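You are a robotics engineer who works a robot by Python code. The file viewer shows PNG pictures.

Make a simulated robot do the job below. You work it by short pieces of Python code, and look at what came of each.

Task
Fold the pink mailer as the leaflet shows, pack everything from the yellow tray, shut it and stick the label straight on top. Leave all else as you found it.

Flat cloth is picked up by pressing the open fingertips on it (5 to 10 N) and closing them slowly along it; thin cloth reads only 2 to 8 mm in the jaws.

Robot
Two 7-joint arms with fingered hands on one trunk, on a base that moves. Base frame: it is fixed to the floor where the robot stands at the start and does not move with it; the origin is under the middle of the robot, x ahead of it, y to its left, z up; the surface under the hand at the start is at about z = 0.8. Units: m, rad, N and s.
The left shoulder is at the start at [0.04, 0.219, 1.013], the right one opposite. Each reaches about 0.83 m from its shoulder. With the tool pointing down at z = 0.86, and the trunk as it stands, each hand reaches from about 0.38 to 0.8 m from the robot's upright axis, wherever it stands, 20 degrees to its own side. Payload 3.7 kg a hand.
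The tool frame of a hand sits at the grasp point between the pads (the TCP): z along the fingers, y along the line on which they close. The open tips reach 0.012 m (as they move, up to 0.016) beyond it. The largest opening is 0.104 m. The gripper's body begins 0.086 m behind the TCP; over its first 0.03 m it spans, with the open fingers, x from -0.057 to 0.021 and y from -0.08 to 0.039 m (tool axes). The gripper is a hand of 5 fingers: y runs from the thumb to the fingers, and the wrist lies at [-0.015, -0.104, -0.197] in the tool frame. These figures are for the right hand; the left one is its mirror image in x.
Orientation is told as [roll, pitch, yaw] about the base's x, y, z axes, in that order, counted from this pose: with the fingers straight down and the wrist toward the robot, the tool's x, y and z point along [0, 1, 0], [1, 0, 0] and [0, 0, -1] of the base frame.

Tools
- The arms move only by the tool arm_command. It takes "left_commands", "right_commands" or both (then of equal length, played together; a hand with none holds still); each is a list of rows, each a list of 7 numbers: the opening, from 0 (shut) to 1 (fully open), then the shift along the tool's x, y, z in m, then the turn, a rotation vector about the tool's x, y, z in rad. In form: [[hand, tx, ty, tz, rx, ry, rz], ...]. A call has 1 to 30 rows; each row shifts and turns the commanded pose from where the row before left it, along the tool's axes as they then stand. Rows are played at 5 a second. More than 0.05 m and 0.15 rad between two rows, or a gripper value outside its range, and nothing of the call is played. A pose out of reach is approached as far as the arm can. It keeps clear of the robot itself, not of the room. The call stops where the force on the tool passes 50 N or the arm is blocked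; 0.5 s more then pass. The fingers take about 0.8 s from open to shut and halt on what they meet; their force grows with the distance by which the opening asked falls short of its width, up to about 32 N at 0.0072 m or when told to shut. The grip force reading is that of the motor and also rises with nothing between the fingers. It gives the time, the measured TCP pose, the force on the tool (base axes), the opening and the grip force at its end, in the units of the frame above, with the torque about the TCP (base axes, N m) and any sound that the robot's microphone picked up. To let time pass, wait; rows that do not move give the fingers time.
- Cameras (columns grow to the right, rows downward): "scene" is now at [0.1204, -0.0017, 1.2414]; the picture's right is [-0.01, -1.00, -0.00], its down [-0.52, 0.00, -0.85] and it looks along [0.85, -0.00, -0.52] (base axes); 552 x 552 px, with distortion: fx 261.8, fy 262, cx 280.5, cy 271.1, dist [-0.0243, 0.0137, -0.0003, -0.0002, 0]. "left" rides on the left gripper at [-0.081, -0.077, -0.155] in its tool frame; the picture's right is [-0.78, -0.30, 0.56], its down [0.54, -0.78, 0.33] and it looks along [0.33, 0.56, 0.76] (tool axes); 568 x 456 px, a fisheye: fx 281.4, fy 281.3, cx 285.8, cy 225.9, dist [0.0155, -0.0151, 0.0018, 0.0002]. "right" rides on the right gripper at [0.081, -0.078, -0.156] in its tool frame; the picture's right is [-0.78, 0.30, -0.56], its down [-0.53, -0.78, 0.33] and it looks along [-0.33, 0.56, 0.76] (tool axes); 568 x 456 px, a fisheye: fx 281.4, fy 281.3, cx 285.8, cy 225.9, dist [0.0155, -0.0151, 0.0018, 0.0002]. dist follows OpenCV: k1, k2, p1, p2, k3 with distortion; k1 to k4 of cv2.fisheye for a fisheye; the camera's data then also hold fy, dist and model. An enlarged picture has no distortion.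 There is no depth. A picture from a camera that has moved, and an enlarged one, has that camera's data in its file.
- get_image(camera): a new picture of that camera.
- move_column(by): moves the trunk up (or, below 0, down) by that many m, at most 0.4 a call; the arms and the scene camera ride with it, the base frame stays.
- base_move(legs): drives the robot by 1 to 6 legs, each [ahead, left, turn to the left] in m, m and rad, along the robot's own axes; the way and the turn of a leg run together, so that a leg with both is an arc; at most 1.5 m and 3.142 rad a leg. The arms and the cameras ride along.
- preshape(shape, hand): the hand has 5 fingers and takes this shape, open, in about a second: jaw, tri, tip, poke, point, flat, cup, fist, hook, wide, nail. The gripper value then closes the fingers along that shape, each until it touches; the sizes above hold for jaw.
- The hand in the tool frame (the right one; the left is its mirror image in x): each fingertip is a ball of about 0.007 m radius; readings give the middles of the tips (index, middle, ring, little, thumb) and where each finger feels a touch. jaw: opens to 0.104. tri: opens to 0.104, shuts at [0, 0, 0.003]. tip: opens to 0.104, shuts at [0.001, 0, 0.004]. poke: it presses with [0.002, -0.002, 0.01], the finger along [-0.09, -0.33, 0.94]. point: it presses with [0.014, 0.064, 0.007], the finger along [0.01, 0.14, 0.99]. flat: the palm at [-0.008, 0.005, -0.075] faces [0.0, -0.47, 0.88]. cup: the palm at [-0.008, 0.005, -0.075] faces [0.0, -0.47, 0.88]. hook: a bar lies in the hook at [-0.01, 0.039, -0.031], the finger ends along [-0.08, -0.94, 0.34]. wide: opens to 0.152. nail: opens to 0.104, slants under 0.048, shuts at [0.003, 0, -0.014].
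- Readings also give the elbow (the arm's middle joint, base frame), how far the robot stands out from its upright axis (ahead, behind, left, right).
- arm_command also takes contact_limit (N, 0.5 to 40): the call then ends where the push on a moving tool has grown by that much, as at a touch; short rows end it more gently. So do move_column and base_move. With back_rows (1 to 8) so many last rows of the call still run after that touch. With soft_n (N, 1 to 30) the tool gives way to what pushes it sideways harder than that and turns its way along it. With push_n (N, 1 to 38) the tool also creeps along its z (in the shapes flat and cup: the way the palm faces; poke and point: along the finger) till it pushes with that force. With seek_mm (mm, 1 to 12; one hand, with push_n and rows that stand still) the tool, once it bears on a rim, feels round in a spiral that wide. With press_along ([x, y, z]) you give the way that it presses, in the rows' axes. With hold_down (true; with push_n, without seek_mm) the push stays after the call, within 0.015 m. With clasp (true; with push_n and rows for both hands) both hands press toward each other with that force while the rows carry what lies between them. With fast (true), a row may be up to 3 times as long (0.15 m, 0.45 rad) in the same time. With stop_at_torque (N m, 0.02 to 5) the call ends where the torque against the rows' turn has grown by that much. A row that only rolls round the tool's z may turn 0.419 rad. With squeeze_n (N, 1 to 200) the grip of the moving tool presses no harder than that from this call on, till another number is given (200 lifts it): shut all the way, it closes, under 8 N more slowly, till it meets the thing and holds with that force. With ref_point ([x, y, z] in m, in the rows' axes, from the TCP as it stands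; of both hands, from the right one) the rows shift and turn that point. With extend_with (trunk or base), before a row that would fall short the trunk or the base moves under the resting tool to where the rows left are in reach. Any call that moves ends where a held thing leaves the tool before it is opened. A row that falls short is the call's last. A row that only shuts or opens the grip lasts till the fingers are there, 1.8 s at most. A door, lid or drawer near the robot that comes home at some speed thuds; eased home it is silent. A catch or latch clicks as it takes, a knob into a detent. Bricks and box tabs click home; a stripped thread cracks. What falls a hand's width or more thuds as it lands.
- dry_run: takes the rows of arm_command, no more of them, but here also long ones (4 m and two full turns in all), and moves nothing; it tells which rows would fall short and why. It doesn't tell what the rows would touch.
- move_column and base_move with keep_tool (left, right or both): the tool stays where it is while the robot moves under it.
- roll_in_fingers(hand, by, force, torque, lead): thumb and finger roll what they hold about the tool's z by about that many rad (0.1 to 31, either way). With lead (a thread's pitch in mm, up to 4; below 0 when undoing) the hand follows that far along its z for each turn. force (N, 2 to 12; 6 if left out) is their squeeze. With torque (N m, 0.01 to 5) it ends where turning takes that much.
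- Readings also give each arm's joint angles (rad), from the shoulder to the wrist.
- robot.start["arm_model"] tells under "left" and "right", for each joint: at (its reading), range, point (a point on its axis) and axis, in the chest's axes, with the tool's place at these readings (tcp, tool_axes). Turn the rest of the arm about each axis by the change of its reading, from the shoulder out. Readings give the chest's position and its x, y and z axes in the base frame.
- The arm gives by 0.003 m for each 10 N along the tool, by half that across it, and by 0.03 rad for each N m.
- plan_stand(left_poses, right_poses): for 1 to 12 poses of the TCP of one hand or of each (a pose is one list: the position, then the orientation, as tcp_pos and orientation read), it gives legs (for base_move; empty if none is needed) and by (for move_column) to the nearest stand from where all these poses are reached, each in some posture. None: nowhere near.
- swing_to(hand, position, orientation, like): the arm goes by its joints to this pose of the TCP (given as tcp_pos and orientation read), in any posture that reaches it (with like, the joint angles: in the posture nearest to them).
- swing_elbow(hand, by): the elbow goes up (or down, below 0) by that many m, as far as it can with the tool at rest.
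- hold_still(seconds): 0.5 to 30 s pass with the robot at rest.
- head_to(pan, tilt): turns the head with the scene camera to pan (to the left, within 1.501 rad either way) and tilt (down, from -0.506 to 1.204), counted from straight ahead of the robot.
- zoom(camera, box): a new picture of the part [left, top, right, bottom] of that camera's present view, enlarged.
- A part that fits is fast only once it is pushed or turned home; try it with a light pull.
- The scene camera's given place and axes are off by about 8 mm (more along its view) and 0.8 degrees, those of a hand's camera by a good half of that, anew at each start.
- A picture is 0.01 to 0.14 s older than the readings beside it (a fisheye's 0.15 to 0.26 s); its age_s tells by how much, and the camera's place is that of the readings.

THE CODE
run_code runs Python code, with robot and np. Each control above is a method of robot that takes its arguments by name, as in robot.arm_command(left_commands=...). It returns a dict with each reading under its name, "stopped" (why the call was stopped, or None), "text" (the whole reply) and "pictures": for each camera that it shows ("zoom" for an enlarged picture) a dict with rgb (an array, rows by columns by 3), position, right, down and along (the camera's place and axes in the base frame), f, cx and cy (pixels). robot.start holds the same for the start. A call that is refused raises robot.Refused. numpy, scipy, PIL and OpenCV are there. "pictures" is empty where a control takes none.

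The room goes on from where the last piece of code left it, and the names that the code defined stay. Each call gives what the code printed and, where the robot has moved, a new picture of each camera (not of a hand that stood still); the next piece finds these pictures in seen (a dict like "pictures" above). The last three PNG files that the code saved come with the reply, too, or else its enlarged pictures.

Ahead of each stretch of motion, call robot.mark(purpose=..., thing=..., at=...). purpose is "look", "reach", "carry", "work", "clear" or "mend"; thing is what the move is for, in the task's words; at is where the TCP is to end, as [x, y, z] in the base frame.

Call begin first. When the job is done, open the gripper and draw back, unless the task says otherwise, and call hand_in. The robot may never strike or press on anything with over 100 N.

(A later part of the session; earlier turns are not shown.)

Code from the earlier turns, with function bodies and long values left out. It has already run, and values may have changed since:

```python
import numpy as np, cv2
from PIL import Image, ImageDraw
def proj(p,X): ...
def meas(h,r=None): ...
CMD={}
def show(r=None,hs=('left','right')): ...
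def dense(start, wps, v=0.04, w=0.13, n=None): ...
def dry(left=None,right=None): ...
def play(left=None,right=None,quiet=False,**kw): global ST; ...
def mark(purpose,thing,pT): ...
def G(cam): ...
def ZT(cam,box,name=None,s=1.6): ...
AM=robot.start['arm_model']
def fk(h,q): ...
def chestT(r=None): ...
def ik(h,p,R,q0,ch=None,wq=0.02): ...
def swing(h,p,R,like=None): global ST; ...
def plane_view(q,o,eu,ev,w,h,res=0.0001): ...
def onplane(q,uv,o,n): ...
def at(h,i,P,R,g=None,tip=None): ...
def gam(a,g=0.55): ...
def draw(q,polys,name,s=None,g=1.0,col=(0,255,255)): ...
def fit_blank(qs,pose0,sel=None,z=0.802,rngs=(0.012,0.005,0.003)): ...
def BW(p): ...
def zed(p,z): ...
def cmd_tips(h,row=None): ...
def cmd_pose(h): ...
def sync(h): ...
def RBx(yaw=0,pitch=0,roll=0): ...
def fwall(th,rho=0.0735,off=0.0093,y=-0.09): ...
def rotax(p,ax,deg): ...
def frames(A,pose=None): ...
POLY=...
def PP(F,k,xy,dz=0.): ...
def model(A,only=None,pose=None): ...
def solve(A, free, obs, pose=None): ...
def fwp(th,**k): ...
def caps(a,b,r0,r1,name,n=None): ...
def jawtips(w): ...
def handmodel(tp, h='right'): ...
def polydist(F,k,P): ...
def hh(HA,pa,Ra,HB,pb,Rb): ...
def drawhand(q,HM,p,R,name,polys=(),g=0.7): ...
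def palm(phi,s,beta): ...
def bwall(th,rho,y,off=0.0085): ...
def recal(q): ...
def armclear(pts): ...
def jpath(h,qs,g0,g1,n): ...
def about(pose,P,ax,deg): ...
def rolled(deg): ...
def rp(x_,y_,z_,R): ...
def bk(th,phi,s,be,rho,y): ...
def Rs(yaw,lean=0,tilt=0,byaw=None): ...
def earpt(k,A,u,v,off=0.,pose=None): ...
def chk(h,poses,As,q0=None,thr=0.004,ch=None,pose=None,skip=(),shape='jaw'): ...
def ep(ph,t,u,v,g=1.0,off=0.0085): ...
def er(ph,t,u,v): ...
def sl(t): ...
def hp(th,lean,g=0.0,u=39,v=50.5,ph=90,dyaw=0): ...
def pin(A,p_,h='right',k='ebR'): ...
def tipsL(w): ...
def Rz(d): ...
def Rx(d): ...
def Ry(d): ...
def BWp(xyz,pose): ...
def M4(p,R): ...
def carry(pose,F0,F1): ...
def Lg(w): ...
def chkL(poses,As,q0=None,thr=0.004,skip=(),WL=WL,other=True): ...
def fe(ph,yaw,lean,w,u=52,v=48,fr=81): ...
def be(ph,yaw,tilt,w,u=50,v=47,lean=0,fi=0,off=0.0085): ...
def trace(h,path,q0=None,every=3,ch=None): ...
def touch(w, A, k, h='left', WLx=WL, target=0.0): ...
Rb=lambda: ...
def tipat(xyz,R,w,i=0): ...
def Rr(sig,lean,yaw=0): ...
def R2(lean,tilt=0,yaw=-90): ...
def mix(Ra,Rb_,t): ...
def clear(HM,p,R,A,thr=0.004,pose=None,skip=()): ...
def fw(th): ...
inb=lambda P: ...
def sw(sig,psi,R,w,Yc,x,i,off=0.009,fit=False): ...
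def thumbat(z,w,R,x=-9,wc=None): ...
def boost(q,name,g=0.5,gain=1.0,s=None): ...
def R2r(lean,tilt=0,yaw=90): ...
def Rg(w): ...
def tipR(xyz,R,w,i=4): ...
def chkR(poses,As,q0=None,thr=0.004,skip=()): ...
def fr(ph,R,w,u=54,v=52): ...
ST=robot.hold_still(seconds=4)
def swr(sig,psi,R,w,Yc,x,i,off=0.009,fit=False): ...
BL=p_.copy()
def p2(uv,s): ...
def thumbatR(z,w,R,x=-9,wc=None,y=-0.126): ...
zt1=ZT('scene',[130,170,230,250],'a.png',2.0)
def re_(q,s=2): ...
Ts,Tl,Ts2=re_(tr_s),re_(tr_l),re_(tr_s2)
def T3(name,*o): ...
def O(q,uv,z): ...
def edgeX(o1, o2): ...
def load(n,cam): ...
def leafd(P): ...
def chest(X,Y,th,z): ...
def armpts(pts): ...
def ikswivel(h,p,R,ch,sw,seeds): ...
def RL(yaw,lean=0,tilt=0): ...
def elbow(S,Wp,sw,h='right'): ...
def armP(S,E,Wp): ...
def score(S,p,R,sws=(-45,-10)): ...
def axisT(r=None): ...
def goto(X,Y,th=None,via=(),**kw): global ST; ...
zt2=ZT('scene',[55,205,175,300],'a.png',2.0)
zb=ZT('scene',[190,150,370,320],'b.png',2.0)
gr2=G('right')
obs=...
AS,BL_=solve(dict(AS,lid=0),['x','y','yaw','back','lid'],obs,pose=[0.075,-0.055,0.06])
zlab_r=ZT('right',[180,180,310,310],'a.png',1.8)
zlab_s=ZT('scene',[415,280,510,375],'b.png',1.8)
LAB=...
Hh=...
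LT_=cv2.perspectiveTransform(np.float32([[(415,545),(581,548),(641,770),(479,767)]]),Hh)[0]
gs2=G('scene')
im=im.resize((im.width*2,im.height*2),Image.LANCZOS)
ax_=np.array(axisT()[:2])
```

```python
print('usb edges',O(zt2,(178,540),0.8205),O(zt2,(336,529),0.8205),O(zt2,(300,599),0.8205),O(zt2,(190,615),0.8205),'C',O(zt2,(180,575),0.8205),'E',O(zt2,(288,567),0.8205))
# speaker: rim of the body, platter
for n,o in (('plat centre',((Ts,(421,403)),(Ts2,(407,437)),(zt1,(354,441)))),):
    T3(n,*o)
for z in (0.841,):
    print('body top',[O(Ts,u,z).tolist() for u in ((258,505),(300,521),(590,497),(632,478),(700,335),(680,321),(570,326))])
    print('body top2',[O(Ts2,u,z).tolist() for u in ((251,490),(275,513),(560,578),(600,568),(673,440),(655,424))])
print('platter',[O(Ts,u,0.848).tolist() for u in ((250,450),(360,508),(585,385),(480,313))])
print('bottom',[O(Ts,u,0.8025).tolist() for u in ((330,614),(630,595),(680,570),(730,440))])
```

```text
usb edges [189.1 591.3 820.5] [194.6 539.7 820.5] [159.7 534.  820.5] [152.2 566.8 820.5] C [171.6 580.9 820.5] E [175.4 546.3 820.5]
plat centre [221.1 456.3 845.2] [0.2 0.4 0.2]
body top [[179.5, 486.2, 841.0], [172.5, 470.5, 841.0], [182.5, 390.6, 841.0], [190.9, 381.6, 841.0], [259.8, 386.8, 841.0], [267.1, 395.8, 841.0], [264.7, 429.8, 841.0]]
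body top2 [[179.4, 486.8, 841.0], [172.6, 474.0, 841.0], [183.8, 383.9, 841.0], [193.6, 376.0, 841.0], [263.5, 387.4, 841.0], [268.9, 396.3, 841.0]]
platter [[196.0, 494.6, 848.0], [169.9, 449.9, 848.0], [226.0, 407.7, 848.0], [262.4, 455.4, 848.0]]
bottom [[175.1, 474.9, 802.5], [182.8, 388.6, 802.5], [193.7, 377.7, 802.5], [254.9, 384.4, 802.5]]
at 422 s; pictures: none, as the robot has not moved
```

```python
def widetips(w): return tipsL(w)*[-1,1,1]
print(widetips(0.15).round(4),widetips(0.06).round(4),jawtips(0.06).round(4))
OB={'speaker':((0.219,0.436,0.8215),7,(0.043,0.0545,0.019)),'platter':((0.219,0.455,0.844),7,(0.046,0.046,0.003)),'tonearm':((0.24,0.412,0.85),7,(0.03,0.008,0.007)),
    'usb':((0.171,0.577,0.8115),8,(0.0175,0.04,0.009)),'stick':((0.128,0.474,0.8095),0,(0.020,0.028,0.007)),
    'rimR':((0.225,0.315,0.805),-1.6,(0.135,0.002,0.005)),'rimL':((0.232,0.632,0.805),-1.6,(0.135,0.002,0.005)),'rimN':((0.094,0.477,0.805),-1.6,(0.002,0.16,0.005)),'rimF':((0.362,0.47,0.805),-1.6,(0.002,0.16,0.005)),
    'wall':((0.48,0,1.0),-1.6,(0.1,1,1))}
def obd(P,o):
    Q=(P-o[0])@Rz(o[1]); d=np.abs(Q)-o[2]; return np.linalg.norm(np.maximum(d,0),axis=1)+np.minimum(d.max(1),0)
def allclear(P,r,names,thr,skip=(),A=None):
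    out={}; F=frames(AS if A is None else A)
    def put(k,d):
        i=d.argmin()
        if d[i]<thr and k not in skip: out[k]=f'{names[i]} {d[i]*1000:.0f}'
    put('leaf',leafd(P)-r)
    for k in POLY:
        if k[0]!='e' and k[:2]!='ow': put(k,polydist(F,k,P)[0]-r)
    for k,o in OB.items(): put(k,obd(P,o)-r)
    put('table',np.where(P[:,0]>-0.24,P[:,2]-r-0.80,1))
    return out
def held(size,off=(0,0,0)):
    g=np.array([[a,b,c] for a in np.linspace(-1,1,5) for b in np.linspace(-1,1,5) for c in (-1,1)])*size+off; return g
def sim(path,q0=None,ch=None,skip=(),thr=0.008,athr=0.05,load=None,every=3,h='right',W=0.152,A=None):
    q=np.array(ST[h+'_joint angles'] if q0 is None else q0)
    for i,w in enumerate(path):
        for _ in range(2): q,e,pts=ik(h,w[0],w[1],q,ch=ch)
        HM=handmodel(widetips(w[2]*W+0.001),h); o=allclear(w[0]+HM[0]@w[1].T,HM[1],HM[2],thr,skip,A)
        P,r=armP(pts[1],pts[3],pts[5]); o2=allclear(P,r,['upper']*10+['fore']*14,athr,(),A)
        o3={} if load is None else allclear(w[0]+load@w[1].T,0,['load']*len(load),thr,tuple(skip)+('table','base'),A)
        if i%every==0 or i==len(path)-1 or e>0.002 or o or o3 or o2: print(i,np.round(w[0]*1000).astype(int),q.round(2),'e%.0f'%(e*1000),(pts[3]*1000).round().astype(int),o or '',o2 or '',o3 or '')
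    return q
Wg=lambda w:w/0.152
def stand_pose(X,Y,th,dz):
    x,y,h=axisT(); Rr_=Rz(th-np.degrees(h)); p,R=meas('right'); return [np.array([X,Y,dz])+Rr_@(p-[x,y,0]),Rr_@R,1.0]
for dz in (0,-0.09):
    ch=chest(-0.503,0.32,45,1.151+dz); st=stand_pose(-0.505,0.318,45,dz); print('dz',dz,st[0].round(3))
    W1=[[np.array([0.105,0.36,0.90]),RL(90,0),Wg(0.09)],[np.array([0.122,0.45,0.865]),RL(90,-3),Wg(0.075)],[np.array([0.125,0.474,0.8135]),RL(90,-3),Wg(0.072),0.02]]
    q=sim(dense(st,W1),ch=ch,skip=('stick','table'))
    W2=[[np.array([0.123,0.468,0.85]),RL(90,-3),Wg(0.055)],[np.array([0.115,0.40,0.88]),RL(90,0),Wg(0.055)],[np.array([0.07,0.22,0.93]),RL(90,0),Wg(0.055)],[np.array([0.035,0.0,0.93]),RL(92,0),Wg(0.055)],[np.array([0.034,-0.10,0.90]),RL(93,0),Wg(0.055)],[np.array([0.034,-0.105,0.815]),RL(93.6,0),Wg(0.055)]]
    print('--'); q=sim(dense(W1[-1][:3],W2),q,ch=ch,skip=('stick','table','base'))
```

```text
[[ 0.006   0.082   0.0035]
 [-0.011   0.082   0.004 ]
 [-0.0275  0.083   0.    ]
 [-0.0425  0.0778 -0.0266]
 [ 0.     -0.083   0.0025]] [[ 0.006   0.037   0.0035]
 [-0.011   0.037   0.004 ]
 [-0.0275  0.038   0.    ]
 [-0.0425  0.0371 -0.0143]
 [ 0.     -0.038   0.0025]] [[ 0.006   0.037   0.0035]
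 [-0.011   0.037   0.004 ]
 [-0.0275  0.038   0.    ]
 [-0.0425  0.0371 -0.0143]
 [ 0.     -0.038   0.0025]]
dz 0 [0.038 0.231 1.02 ]
0 [ 54 252 992] [ 0.87  1.93 -0.94  1.99  2.14 -0.88 -0.87] e0 [-155  -68 1224]   
3 [ 94 327 921] [ 0.82  1.53 -0.91  1.74  1.91 -0.95 -0.73] e0 [ -77  -10 1142]   
6 [119 428 876] [ 0.96  1.13 -0.96  1.43  1.73 -1.06 -0.66] e0 [ -32   86 1076]   
9 [125 471 831] [ 0.96  0.96 -1.    1.26  1.68 -1.02 -0.7 ] e0 [ -26  133 1050]   
10 [125 474 814] [ 0.94  0.94 -1.    1.22  1.68 -0.99 -0.73] e0 [ -28  139 1042] {'usb': 'ring3 6'}  
--
0 [123 467 852] [ 0.99  0.99 -0.99  1.3   1.68 -1.05 -0.67] e0 [ -25  126 1058]   
3 [106 356 896] [ 0.87  1.39 -0.95  1.62  1.86 -0.99 -0.72] e0 [ -58   20 1114]   
6 [ 75 244 929] [ 0.86  1.79 -1.08  1.78  2.22 -0.92 -1.02] e0 [-122  -51 1192]   
9 [ 51 128 930] [ 0.98  2.04 -1.36  1.74  2.47 -1.02 -1.42] e0 [-187  -86 1225]   
12 [ 35   9 930] [ 1.09  2.15 -1.55  1.5   2.56 -1.25 -1.75] e0 [-223 -100 1225]   
15 [  34 -101  897] [ 1.21  2.04 -1.8   1.04  2.61 -1.49 -2.09] e0 [-201  -98 1193]   
16 [  34 -104  864] [ 1.28  2.   -1.95  0.98  2.65 -1.45 -2.16] e0 [-190  -95 1177] {'spR': 'thumb2 5', 'iwR': 'thumb2 5'}  
17 [  34 -105  815] [ 1.43  1.92 -2.22  0.89  2.73 -1.4  -2.26] e0 [-172  -88 1153] {'front': 'index1 8', 'spR': 'thumb1 4', 'iwR': 'thumb1 2'}  
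dz -0.09 [0.038 0.231 0.93 ]
0 [ 59 262 925] [ 0.86  1.89 -0.84  1.95  2.13 -0.97 -0.81] e0 [-146  -63 1129]   
3 [104 356 901] [ 0.96  1.38 -0.74  1.65  1.82 -1.26 -0.59] e0 [ -54   23 1032]   
6 [122 452 863] [ 1.08  1.04 -0.83  1.39  1.65 -1.29 -0.55] e0 [-21 116 993]   
9 [125 474 814] [ 1.02  0.97 -0.86  1.32  1.61 -1.2  -0.6 ] e0 [-22 135 973] {'usb': 'ring3 6'}  
--
0 [123 467 852] [ 1.08  1.   -0.85  1.36  1.63 -1.27 -0.55] e0 [-19 129 987]   
3 [106 356 896] [ 0.97  1.38 -0.77  1.63  1.83 -1.25 -0.6 ] e0 [ -54   24 1032]   
6 [ 75 244 929] [ 0.97  1.79 -0.89  1.76  2.18 -1.18 -0.85] e0 [-128  -55 1104]   
9 [ 51 128 930] [ 1.1   2.07 -1.15  1.72  2.39 -1.28 -1.21] e0 [-202  -93 1131]   
12 [ 35   9 930] [ 1.19  2.19 -1.3   1.48  2.44 -1.51 -1.53] e0 [-240 -106 1130]   
15 [  34 -101  897] [ 1.25  2.12 -1.47  1.05  2.41 -1.71 -1.88] e0 [-221 -105 1110]   
16 [  34 -104  864] [ 1.3   2.1  -1.59  1.04  2.42 -1.66 -1.94] e0 [-217 -105 1099] {'spR': 'thumb2 5', 'iwR': 'thumb2 5'}  
17 [  34 -105  815] [ 1.39  2.06 -1.78  1.01  2.44 -1.58 -2.02] e0 [-210 -104 1082] {'front': 'index1 8', 'spR': 'thumb1 4', 'iwR': 'thumb1 2'}
at 422 s; pictures: none, as the robot has not moved
```

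```python
for dz in (0,-0.05,-0.10):
    ch=chest(-0.503,0.32,45,1.151+dz); st=stand_pose(-0.505,0.318,45,dz); print('dz',dz)
    for nm,p,R,w in (('usb',(0.168,0.577,0.817),RL(98,5),0.1),('usb t5',(0.168,0.577,0.817),RL(100,5,5),0.1),('record',(0.252,0.563,0.812),RL(90,28),0.115)):
        p=np.array(p); W1=[[np.array([0.105,0.36,0.90]),RL(90,0),Wg(0.09)],[p+[-0.005,-0.06,0.06],R,Wg(w)],[p+[0,0,0.035],R,Wg(w)],[p,R,Wg(w),0.02]]
        q=np.array(ST['right_joint angles']); m=1; me=0
        for w_ in dense(st,W1):
            for _ in range(2): q,e,pts=ik('right',w_[0],w_[1],q,ch=ch)
            P,r=armP(pts[1],pts[3],pts[5]); m=min(m,(leafd(P)-r).min()); me=max(me,e)
        print('  ',nm,q.round(2),'e%.0f'%(me*1000),(pts[3]*1000).round(),'leaf %.0f'%(m*1000))
```

```text
dz 0
   usb [ 1.16  0.54 -1.03  0.65  1.62 -1.04 -1.08] e0 [ -31.  272. 1050.] leaf -4
   usb t5 [ 1.13  0.56 -0.98  0.64  1.72 -1.04 -1.21] e0 [ -31.  266. 1044.] leaf 6
   record [ 1.1   0.6  -1.04  0.75  1.31 -0.68 -0.97] e0 [ -31.  251. 1037.] leaf 12
dz -0.05
   usb [ 1.2   0.59 -0.97  0.76  1.55 -1.13 -0.97] e0 [ -24.  262. 1014.] leaf 7
   usb t5 [ 1.17  0.61 -0.93  0.76  1.64 -1.12 -1.08] e0 [ -24.  254. 1008.] leaf 19
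   record [ 1.14  0.64 -0.99  0.86  1.23 -0.79 -0.88] e0 [ -23.  240. 1002.] leaf 24
dz -0.1
   usb [ 1.26  0.6  -0.92  0.82  1.49 -1.23 -0.9 ] e0 [-19. 260. 981.] leaf 16
   usb t5 [ 1.22  0.62 -0.87  0.82  1.58 -1.21 -1.  ] e0 [-19. 251. 973.] leaf 28
   record [ 1.19  0.67 -0.93  0.93  1.18 -0.91 -0.84] e0 [-18. 237. 967.] leaf 33
at 422 s; pictures: none, as the robot has not moved
```

```python
def runq(path,q,ch):
    m=1; me=0; mb=1; F=frames(AS); rg=np.array(AM['right']['range']); ml=9
    for w_ in path:
        for _ in range(2): q,e,pts=ik('right',w_[0],w_[1],q,ch=ch)
        P,r=armP(pts[1],pts[3],pts[5]); m=min(m,(leafd(P)-r).min()); me=max(me,e); ml=min(ml,np.minimum(q-rg[:,0],rg[:,1]-q).min())
        mb=min(mb,min((polydist(F,k,P)[0]-r).min() for k in('front','spL','wL','lid')),(P[:,2]-r-0.8).min())
    return q,f'leaf {m*1000:.0f} box {mb*1000:.0f} e{me*1000:.0f} lim {ml:.2f}'
for th,Sy in ((48,0.2),(55,0.2),(55,0.16),(60,0.18)):
  for dz in (-0.12,-0.17):
    Ya=Sy-(Rz(th)@[0.041,-0.22,0])[1]; ch=chest(-0.502,Ya+0.002,th,1.151+dz); st=stand_pose(-0.503,Ya,th,dz); st[0][2]=max(st[0][2],0.93); o=[]
    for nm,p,R,w in (('usb',(0.168,0.577,0.817),RL(100,5,4),0.1),('record',(0.252,0.563,0.812),RL(90,28),0.115)):
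        p=np.array(p); W1=[[np.array([0.105,0.36,0.90]),RL(90,0),Wg(0.09)],[p+[-0.005,-0.06,0.05],R,Wg(w)],[p+[0,0,0.03],R,Wg(w)],[p,R,Wg(w),0.02]]
        q,t=runq(dense(st,W1),np.array(ST['right_joint angles']),ch); o.append(nm+' '+t)
    W2=[[np.array([0.2,0.5,0.87]),RL(90,15),0.5],[np.array([0.115,0.36,0.90]),RL(90,0),0.5],[np.array([0.07,0.22,0.93]),RL(90,0),0.5],[np.array([0.035,0.0,0.93]),RL(92,0),0.5],[np.array([0.034,-0.095,0.90]),RL(93,0),0.5],[np.array([0.034,-0.095,0.815]),RL(93.6,0),0.5]]
    q,t=runq(dense(W1[-1][:3],W2),q,ch); print(th,Sy,'Ya %.3f'%Ya,dz,o,'place',t,q.round(2))
```

```text
48 0.2 Ya 0.317 -0.12 ['usb leaf 40 box 52 e0 lim 0.59', 'record leaf 46 box 53 e0 lim 0.58'] place leaf 54 box 53 e0 lim 0.21 [ 1.45  2.17 -1.67  1.07  2.34 -1.66 -1.92]
48 0.2 Ya 0.317 -0.17 ['usb leaf 45 box 10 e0 lim 0.46', 'record leaf 52 box 12 e0 lim 0.49'] place leaf 59 box 11 e0 lim 0.06 [ 1.45  2.18 -1.48  1.07  2.25 -1.79 -1.82]
55 0.2 Ya 0.293 -0.12 ['usb leaf 51 box 61 e0 lim 0.63', 'record leaf 54 box 62 e0 lim 0.61'] place leaf 60 box 63 e0 lim 0.16 [ 1.53  2.34 -1.66  1.14  2.26 -1.68 -1.88]
55 0.2 Ya 0.293 -0.17 ['usb leaf 56 box 17 e0 lim 0.51', 'record leaf 61 box 17 e0 lim 0.59'] place leaf 65 box 20 e0 lim 0.06 [ 1.54  2.34 -1.48  1.13  2.19 -1.82 -1.78]
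55 0.16 Ya 0.253 -0.12 ['usb leaf 45 box 49 e0 lim 0.59', 'record leaf 50 box 48 e0 lim 0.57'] place leaf 59 box 51 e0 lim 0.16 [ 1.53  2.38 -1.65  1.32  2.27 -1.59 -1.76]
55 0.16 Ya 0.253 -0.17 ['usb leaf 49 box 5 e0 lim 0.48', 'record leaf 56 box 5 e0 lim 0.52'] place leaf 64 box 6 e0 lim 0.14 [ 1.55  2.38 -1.48  1.32  2.21 -1.73 -1.65]
60 0.18 Ya 0.254 -0.12 ['usb leaf 54 box 59 e0 lim 0.61', 'record leaf 58 box 59 e0 lim 0.59'] place leaf 63 box 62 e0 lim 0.06 [ 1.56  2.48 -1.64  1.26  2.23 -1.65 -1.8 ]
60 0.18 Ya 0.254 -0.17 ['usb leaf 60 box 21 e0 lim 0.52', 'record leaf 64 box 16 e0 lim 0.61'] place leaf 68 box 17 e0 lim 0.09 [ 1.58  2.47 -1.46  1.26  2.17 -1.79 -1.69]
at 422 s; pictures: none, as the robot has not moved
```

```python
def ridecheck(stands):
    x,y,h=axisT()
    for X,Y,th,dz in stands:
        Rr_=Rz(th-np.degrees(h)); o=[]
        for hd in('left','right'):
            p,R=meas(hd); tp=np.array(ST[hd+'_fingertips'])*([-1,1,1] if hd=='left' else 1); HM=handmodel(tp,hd)
            pts=fk(hd,ST[hd+'_joint angles'])[2]@chestT()[1].T+chestT()[0]; P2,r2=armP(pts[1],pts[3],pts[5])
            P=np.vstack([p+HM[0]@R.T,P2]); r=np.r_[HM[1],r2]; P=(P-[x,y,0])@Rr_.T+[X,Y,dz]
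            o.append(allclear(P,r,list(HM[2])+['arm']*24,0.05))
        print(X,Y,th,dz,o)
ridecheck([(-0.508,y_,0,0) for y_ in (0.0,0.1,0.2,0.28)]+[(-0.503,0.28,t,0) for t in (10,20,30,40,48,54)]+[(-0.503,0.28,54,d) for d in(-0.04,-0.08,-0.12)])
```

```text
-0.508 0.0 0 0 [{}, {}]
-0.508 0.1 0 0 [{}, {}]
-0.508 0.2 0 0 [{}, {}]
-0.508 0.28 0 0 [{}, {}]
-0.503 0.28 10 0 [{}, {}]
-0.503 0.28 20 0 [{}, {}]
-0.503 0.28 30 0 [{}, {}]
-0.503 0.28 40 0 [{}, {}]
-0.503 0.28 48 0 [{}, {}]
-0.503 0.28 54 0 [{}, {'leaf': 'middle1 23'}]
-0.503 0.28 54 -0.04 [{}, {'leaf': 'middle1 36'}]
-0.503 0.28 54 -0.08 [{}, {'leaf': 'index1 50'}]
-0.503 0.28 54 -0.12 [{}, {}]
at 422 s; pictures: none, as the robot has not moved
```

```python
x,y,h=axisT()
e=stand_pose(-0.503,0.274,53,-0.12)
mark('reach','stickers in the yellow tray',e[0])
goto(-0.503,0.274,53,via=[(-0.503,0.274,None)])
if not ST['stopped']:
    ST=robot.move_column(by=-0.12); sync('left'); sync('right'); show()
print(axisT(),chestT()[0])
```

```text
legs [[0.011, 0.328, 0.0], [0.0, 0.0, 0.92]]
axis -0.5019 0.2689 52.06
t 426.5 stopped None
left pos [-301.7  635.8 1069.8] ypr [-45.9 -20.1  27. ] F [-0.   0.4 -0.6] Tq [0.01 0.03 0.01] w 0.0201 ff 0.0 elb [-758.  732. 1194.] q [1.838, 1.072, -1.676, 2.166, -1.052, 0.55, 2.253]
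right pos [  48.4  254.6 1020.7] ypr [ 97.2  -0.1 -10. ] F [-0.5  0.3 -0.4] Tq [0.01 0.03 0.01] w 0.0939 ff 0.1 elb [-134.  -87. 1240.] q [0.929, 2.049, -0.934, 2.061, 2.203, -0.904, -0.894]
t 429.7 stopped None
left pos [-299.8  635.7  951.3] ypr [-46.  -20.1  27. ] F [ 0.6  0.5 -0.2] Tq [-0.03 -0.02  0.01] w 0.0201 ff 0.0 elb [-758.  731. 1075.] q [1.829, 1.072, -1.67, 2.166, -1.058, 0.552, 2.253]
right pos [ 46.5 254.  901.3] ypr [ 97.2  -0.2 -10.1] F [-0.3 -0.2 -0.1] Tq [ 0.01 -0.02 -0.02] w 0.0939 ff 0.1 elb [-134.  -87. 1118.] q [0.937, 2.047, -0.942, 2.063, 2.197, -0.904, -0.892]
(np.float64(-0.5020454296094236), np.float64(0.26893912143645693), 0.9066) [-0.49860107  0.27030528  1.0314    ]
at 431 s; pictures: scene, right, left
```

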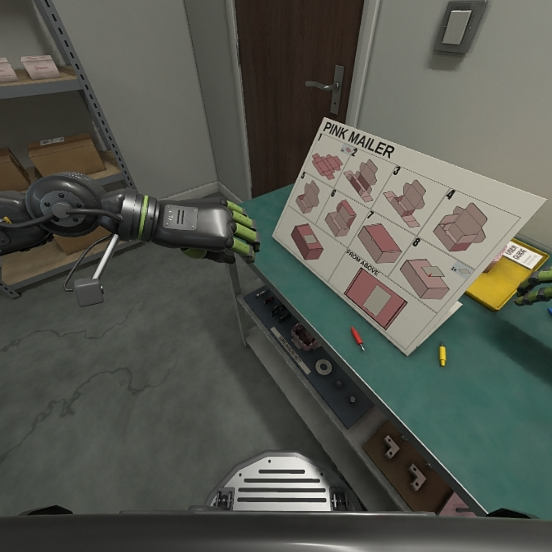

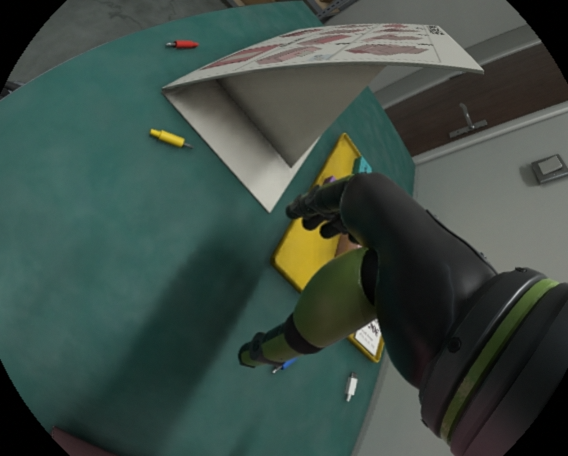

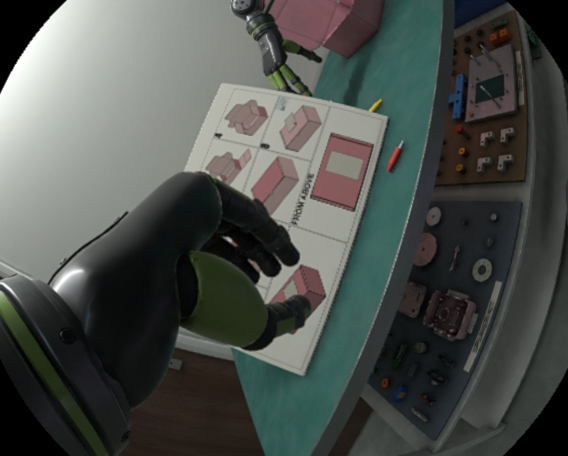

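```python
mark('reach','stickers in the yellow tray',np.array([0.125,0.474,0.8135]))
ST=robot.head_to(pan=-1.0,tilt=0.7)
ST=robot.preshape(shape='wide',hand='right'); CMD['right'][2]=1.0; show(hs=['right']); print(ST['right_fingertips'])
zr1=ZT('right',[230,110,410,290],'a.png',1.9)
ZT('scene',[120,130,420,400],'b.png',1.8)
for n,P in (('tray corner',(0.0925,0.3215,0.8084)),('foot',(0.0576,0.3685,0.803)),('gusset',(0.050,0.451,0.803)),('tray near left',(0.099,0.635,0.81))): print(n,proj(zr1,np.array(P))*1.9)
```

```text
t 433.7 stopped None
right pos [ 46.7 253.7 900.8] ypr [ 97.2  -0.2 -10.1] F [-0.   0.1 -0.9] Tq [ 0.   -0.01 -0.02] w 0.1496 ff 0.1 elb [-134.  -87. 1118.] q [0.937, 2.047, -0.944, 2.063, 2.197, -0.904, -0.894]
[[0.0063, 0.0828, -0.014], [-0.0104, 0.083, -0.0126], [-0.0286, 0.0804, -0.0132], [-0.0451, 0.0733, -0.0335], [0.0001, -0.0835, -0.0147]]
tray corner [264.51595451 889.38702109]
foot [232.87628017 629.91137705]
gusset [347.91095291 391.08784805]
tray near left [651.55803584 181.60497293]
at 434 s; pictures: scene, right, a.png, b.png
```

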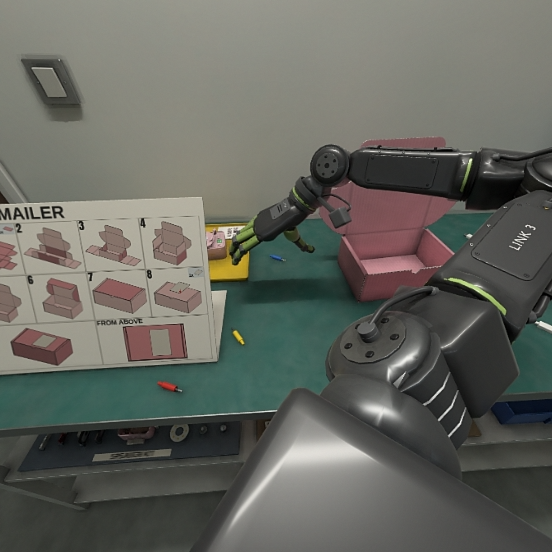

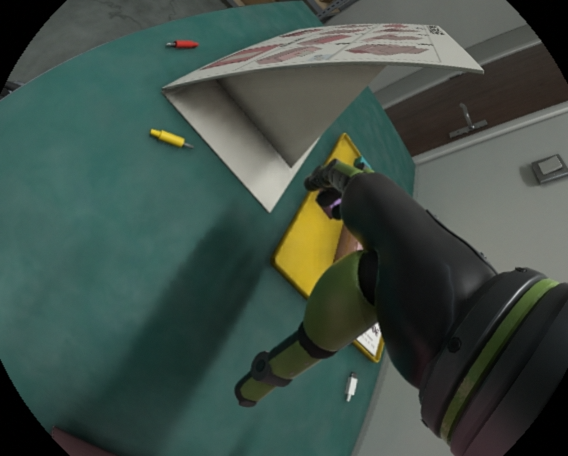

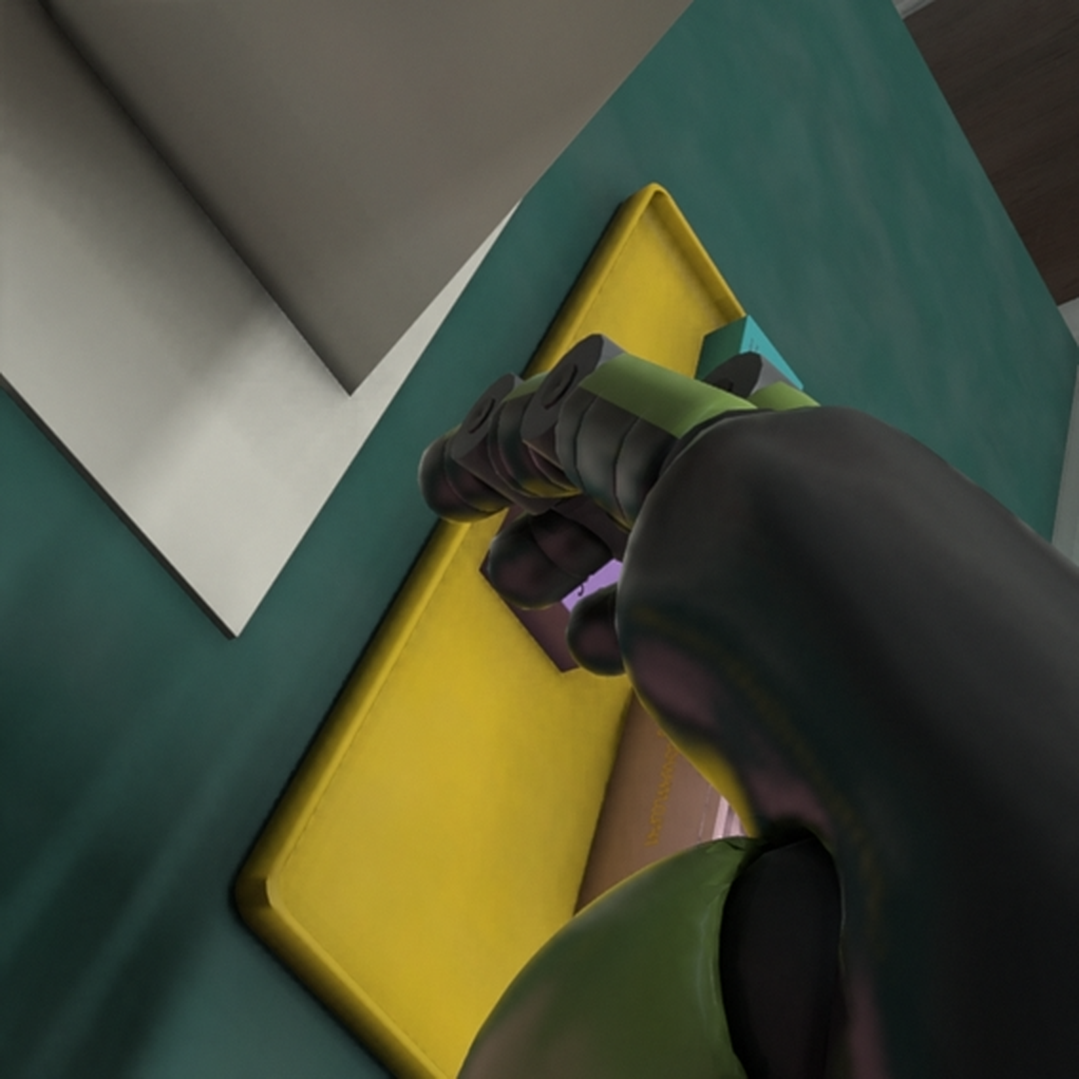

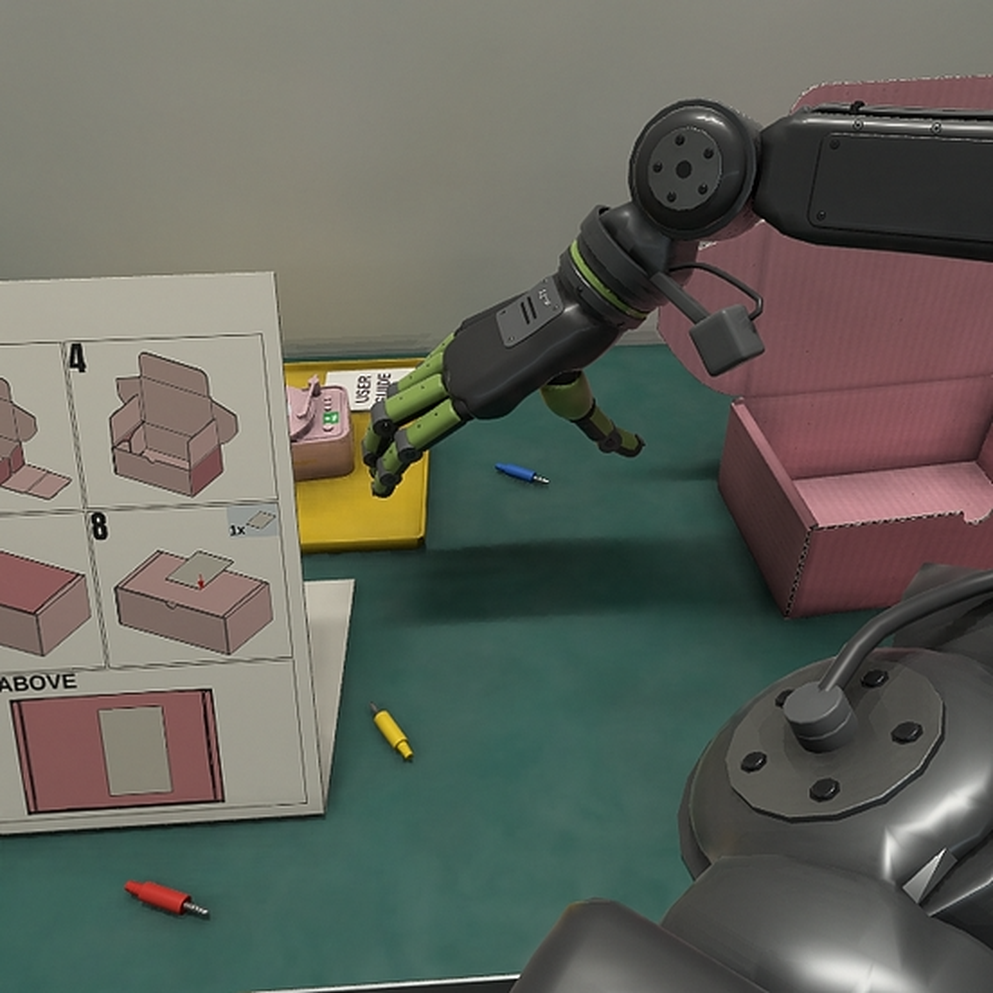

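```python
print('usb near left top',O(zr1,(748,315),0.8205),'bottom',O(zr1,(704,338),0.8025),'far left top',O(zr1,(805,388),0.8205))
print('stickers bottom',O(zr1,(481,570),0.8025),O(zr1,(563,672),0.8025))
def widetips(w):
    t=jawtips(min(w,0.104)).copy()
    if w>0.104:
        k=(w-0.104)/0.046; t1=np.array([[0.0063,0.0828,-0.014],[-0.0104,0.083,-0.0126],[-0.0286,0.0804,-0.0132],[-0.0451,0.0733,-0.0335],[0,-0.0835,-0.0147]]); t=t+(t1-t)*k
    return t
print(ST['left_fingertips'],ST['left_grip_width'])
G1=np.array([0.1255,0.4745,0.8135]); R1=RL(90,-3)
W1=[[np.array([0.100,0.37,0.885]),RL(92,2),Wg(0.095)],[np.array([0.121,0.458,0.856]),R1,Wg(0.076)],[G1+[0,0,0.022],R1,Wg(0.074),0.02]]
pa=dense(CMD['right'],W1); print(len(pa))
q=sim(pa+[[G1,R1,Wg(0.074)]],every=2,thr=0.012); print(dry(right=pa))
```

```text
usb near left top [150.7 618.9 820.5] bottom [151.7 619.2 802.5] far left top [187.6 624.7 820.5]
stickers bottom [110.2 447.8 802.5] [149.7 447.5 802.5]
[[-0.0055, 0.0174, 0.0048], [0.0111, 0.0183, 0.005], [0.0275, 0.0177, 0.0002], [0.043, 0.0207, -0.0125], [0.0, -0.0179, 0.0029]] 0.0201
7
0 [ 66 290 898] [ 0.86  1.87 -0.82  1.96  2.09 -0.97 -0.74] e0 [ -92  -63 1094]   
2 [ 97 361 887] [ 0.93  1.49 -0.72  1.74  1.82 -1.2  -0.5 ] e0 [ -29    5 1020]   
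4 [117 441 865] [ 1.07  1.17 -0.78  1.5   1.65 -1.3  -0.44] e0 [  1  91 979]  {'front': 'upper 48', 'spL': 'upper 45', 'iwL': 'upper 47'} 
5 [123 464 851] [ 1.09  1.09 -0.8   1.41  1.62 -1.29 -0.44] e0 [  5 115 970]  {'spL': 'upper 47'} 
6 [126 474 836] [ 1.08  1.05 -0.82  1.38  1.6  -1.27 -0.46] e0 [  5 125 964]  {'spL': 'upper 47'} 
7 [126 474 814] [ 1.03  1.05 -0.82  1.37  1.6  -1.22 -0.48] e0 [  3 122 957] {'usb': 'ring3 5', 'stick': 'thumb3 9', 'table': 'middle3 1'} {'front': 'upper 44', 'spL': 'upper 40', 'iwL': 'upper 44'} 
every row is in reach
right fingertips at the last pose, as now bent (base frame): [[0.933, 0.384, 0.85], [0.949, 0.379, 0.848], [0.964, 0.371, 0.847], [0.979, 0.358, 0.866], [0.886, 0.225, 0.849]]
at 434 s; pictures: scene
```

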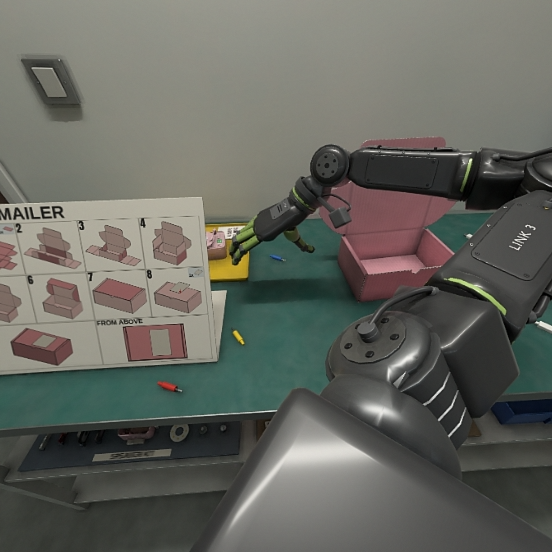

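```python
OB['usb']=((0.173,0.5793,0.8115),6.2,(0.018,0.0427,0.009))
mark('reach','stickers in the yellow tray',G1)
play(right=pa); print(ST['right_fingertips'])
zr2=ZT('right',[200,100,440,340],'a.png',1.9)
ZT('scene',[150,130,450,400],'b.png',1.8)
```

```text
t 435.7 stopped None
right pos [125.3 473.8 834.3] ypr [90.  -0.1  3. ] F [-0.9 -0.2 -0.5] Tq [ 0.02 -0.    0.  ] w 0.0739 ff 0.1 elb [  2. 132. 945.] q [0.974, 1.005, -0.634, 1.391, 1.51, -1.344, -0.456]
  | right joints allow a turn about the tool's z of: [3.316, -1.222]
[[0.0064, 0.042, 0.0039], [-0.0114, 0.0428, 0.0041], [-0.028, 0.0451, 0.0002], [-0.0429, 0.0462, -0.0141], [-0.0004, -0.0434, 0.0039]]
at 436 s; pictures: scene, right, a.png, b.png
```

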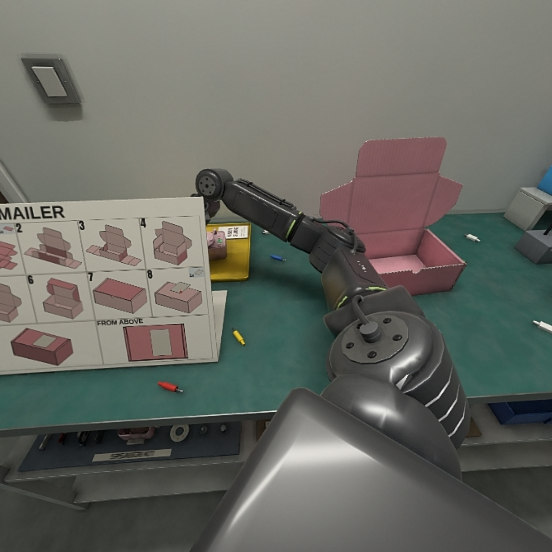

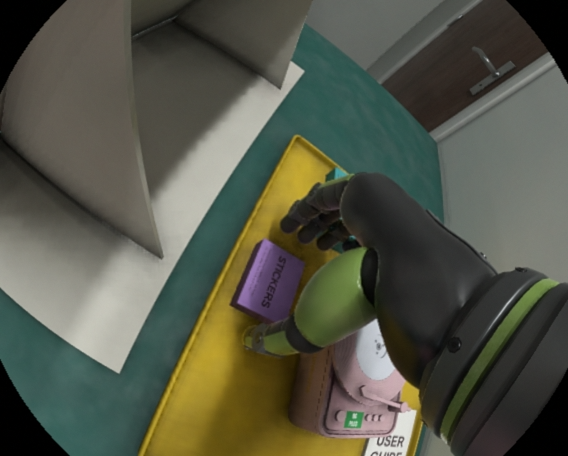

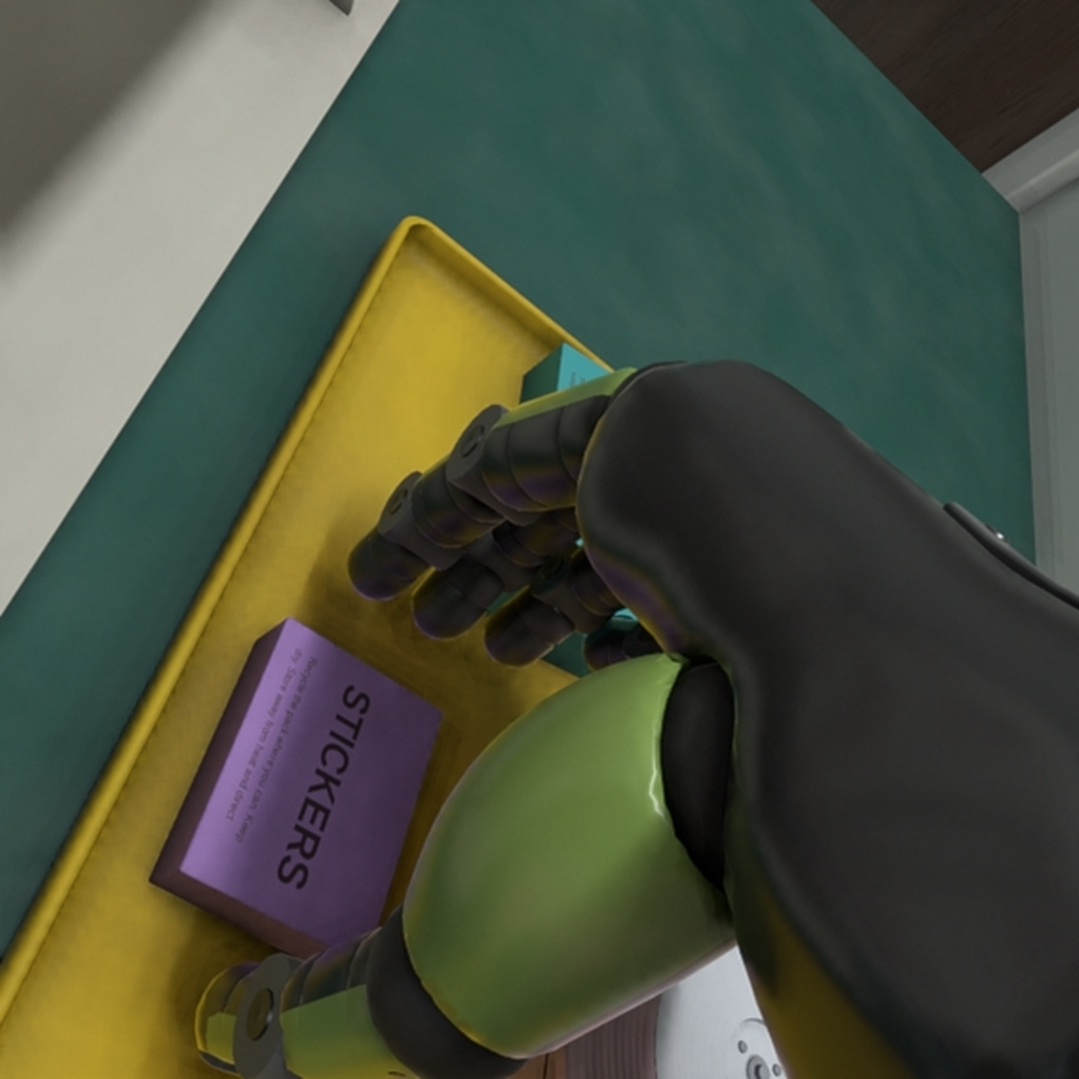

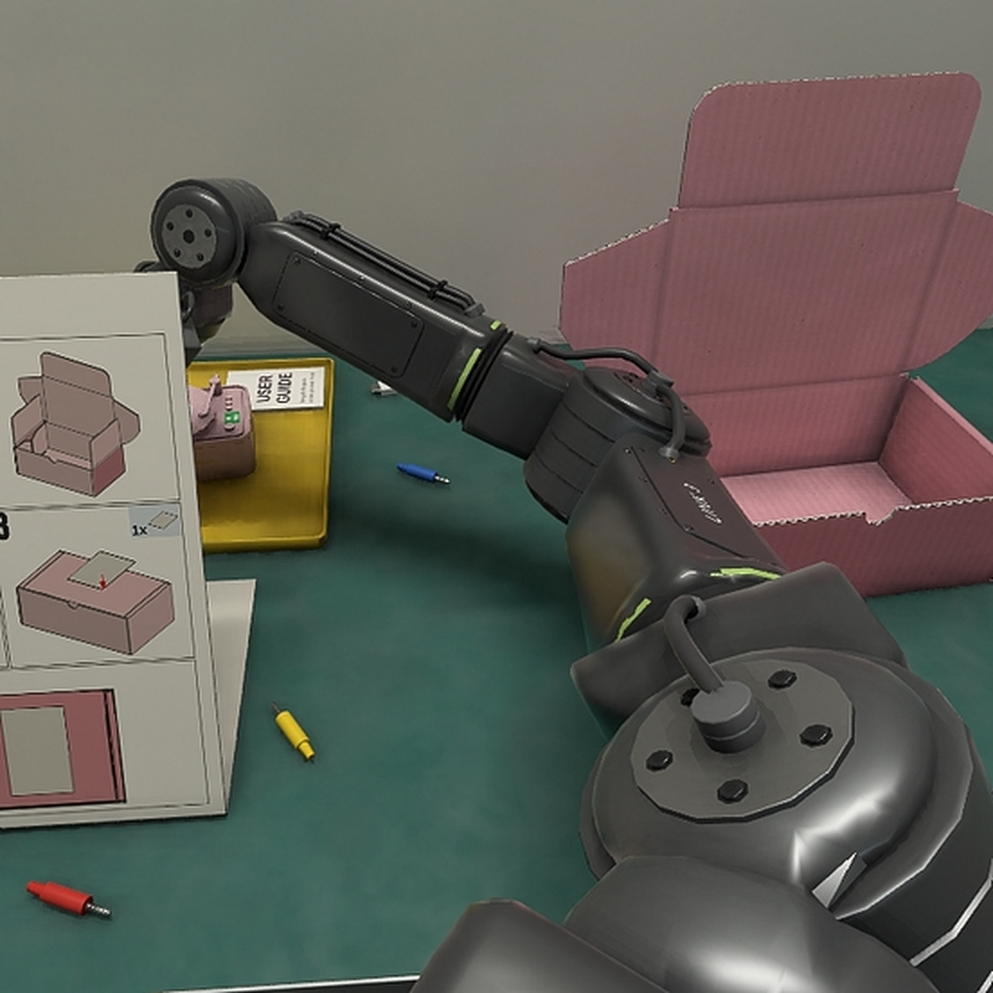

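```python
C=np.array([O(zr2,u,0.8165) for u in ((290,617),(443,713),(181,870))]); print(C, O(zr2,(150,881),0.8025))
T3('stick near right top',(zr2,(181,870)),(Ts,(301,742)),(zt2,(500,717))); T3('stick near right bottom',(zr2,(150,881)),(Ts,(318,780)),(zr1,(481,570)))
cy=(C[0,1]+C[2,1])/2000; print(cy)
G1=np.array([0.1260,cy,0.8150])
pa=dense(CMD['right'],[[G1,R1,Wg(0.072)]],v=0.008)
play(right=pa+[[G1,R1,Wg(0.058)],[G1,R1,Wg(0.046)],[G1,R1,Wg(0.046)]],squeeze_n=14); print(ST['right_fingertips'])
```

```text
[[108.9 503.2 816.5]
 [149.3 502.9 816.5]
 [108.7 447.4 816.5]] [108.3 447.1 802.5]
stick near right top [109.4 447.1 816. ] [0.7 0.4 0.9]
stick near right bottom [108.8 446.7 803. ] [0.7 0.5 0.9]
0.47529999999999994
t 438.1 stopped None
right pos [126.3 476.5 815.6] ypr [90.2 -0.4  2.9] F [-0.2  1.   4.2] Tq [ 0.02 -0.05  0.03] w 0.0501 ff 13.7 elb [ -1. 129. 938.] q [0.934, 0.998, -0.634, 1.381, 1.504, -1.302, -0.48]
  | left_mean force: [0.14, 0.13, 0.13]
  | right_mean force: [0.38, 0.88, 3.88]
  | right_touch: [[0.0059, 0.0293, 0.004], [-0.0123, 0.0315, 0.0072], [-0.0226, 0.029, 0.0014], -, [0.0002, -0.0269, 0.0039]]
  | right joints allow a turn about the tool's z of: [3.316, -1.222]
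[[0.0053, 0.0327, 0.0042], [-0.0114, 0.0338, 0.0032], [-0.0285, 0.0298, 0.0001], [-0.043, 0.0289, -0.0122], [0.0001, -0.0316, 0.0025]]
at 438 s; pictures: scene, right
```

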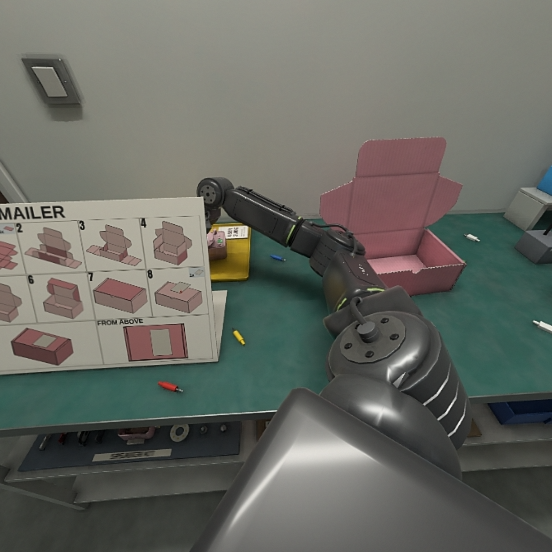

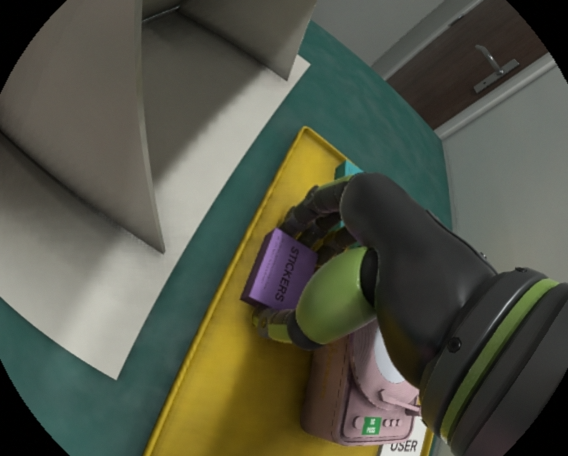

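```python
yb=np.degrees(BL[2])
p,R=meas('right'); 
def load_pts(o): 
    P=held(np.array(o[2]))@Rz(o[1]).T+o[0]; p,R=meas('right'); return (P-p)@R
OB['stick']=((0.129,0.4755,0.8095),0,(0.020,0.028,0.007)); LD=load_pts(OB['stick'])
Rp=RL(yb,-3); P1=BW((0.010,0.077,0.8155)); g=Wg(0.046)
W2=[[np.array([0.124,0.470,0.85]),R1,g,0.025],[np.array([0.112,0.39,0.885]),RL(85,0),g],[np.array([0.09,0.23,0.925]),RL(50,0),g],[P1+[-0.003,0.03,0.105],RL(yb+8,-3),g],[P1+[0,0,0.06],Rp,g,0.03],[P1+[0,0,0.012],Rp,g,0.025]]
pa=dense(CMD['right'],W2); print(len(pa))
q=sim(pa+[[P1,Rp,Wg(0.07)]],every=2,thr=0.012,load=LD,skip=('stick','base')); print(dry(right=pa))
```

```text
18
0 [125 473 840] [ 0.98  1.01 -0.63  1.39  1.51 -1.35 -0.45] e0 [  2 131 946] {'platter': 'little3 2'} {'front': 'upper 42', 'spL': 'upper 39', 'iwL': 'upper 44'} 
1 [122 461 859] [ 0.99  1.05 -0.61  1.45  1.52 -1.38 -0.4 ] e0 [  3 119 954]  {'front': 'upper 40', 'spL': 'upper 36', 'iwL': 'upper 40'} 
2 [117 422 875] [ 0.92  1.2  -0.57  1.59  1.58 -1.35 -0.35] e0 [ -4  76 969]  {'front': 'upper 34', 'spL': 'upper 32', 'iwL': 'upper 33'} 
4 [106 350 899] [ 0.79  1.56 -0.58  1.81  1.73 -1.15 -0.19] e0 [ -38   -9 1034]   
6 [ 97 285 918] [ 0.84  1.89 -0.74  1.97  1.82 -0.96 -0.01] e0 [ -95  -63 1101]   
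8 [ 89 220 925] [ 0.92  2.14 -0.9   2.07  1.83 -0.85  0.14] e0 [-156  -94 1138]   
10 [ 82 149 924] [ 0.99  2.35 -1.06  2.13  1.82 -0.79  0.24] e0 [-219 -112 1155] {'wL': 'little1 0'}  
11 [ 79 115 924] [ 1.01  2.44 -1.12  2.13  1.82 -0.77  0.28] e0 [-245 -117 1161] {'wL': 'ring1 7'}  
12 [ 76  84 922] [ 1.02  2.5  -1.18  2.13  1.8  -0.75  0.34] e0 [-266 -117 1166] {'wL': 'ring1 12'}  
14 [ 77  38 905] [ 1.01  2.57 -1.29  2.12  1.69 -0.69  0.51] e0 [-284 -116 1172]   {'spL': 'load 6', 'iwL': 'load 6'}
15 [ 78  26 875] [ 1.01  2.54 -1.39  2.14  1.53 -0.63  0.67] e0 [-278 -117 1169] {'lid': 'middle1 8'}  
16 [ 78  26 851] [ 1.03  2.51 -1.46  2.14  1.42 -0.59  0.74] e0 [-270 -121 1160] {'back': 'middle1 5', 'lid': 'middle1 5'}  
17 [ 78  26 828] [ 1.07  2.48 -1.54  2.15  1.3  -0.56  0.82] e0 [-262 -125 1147] {'back': 'middle1 4'}  
18 [ 78  26 816] [ 1.09  2.46 -1.58  2.14  1.24 -0.56  0.85] e0 [-258 -127 1140] {'back': 'middle1 -2', 'table': 'middle3 3'}  
every row is in reach
right fingertips at the last pose, as now bent (base frame): [[0.758, -0.108, 0.824], [0.754, -0.125, 0.824], [0.746, -0.141, 0.826], [0.741, -0.155, 0.837], [0.694, -0.098, 0.824]]
at 438 s; pictures: scene
```

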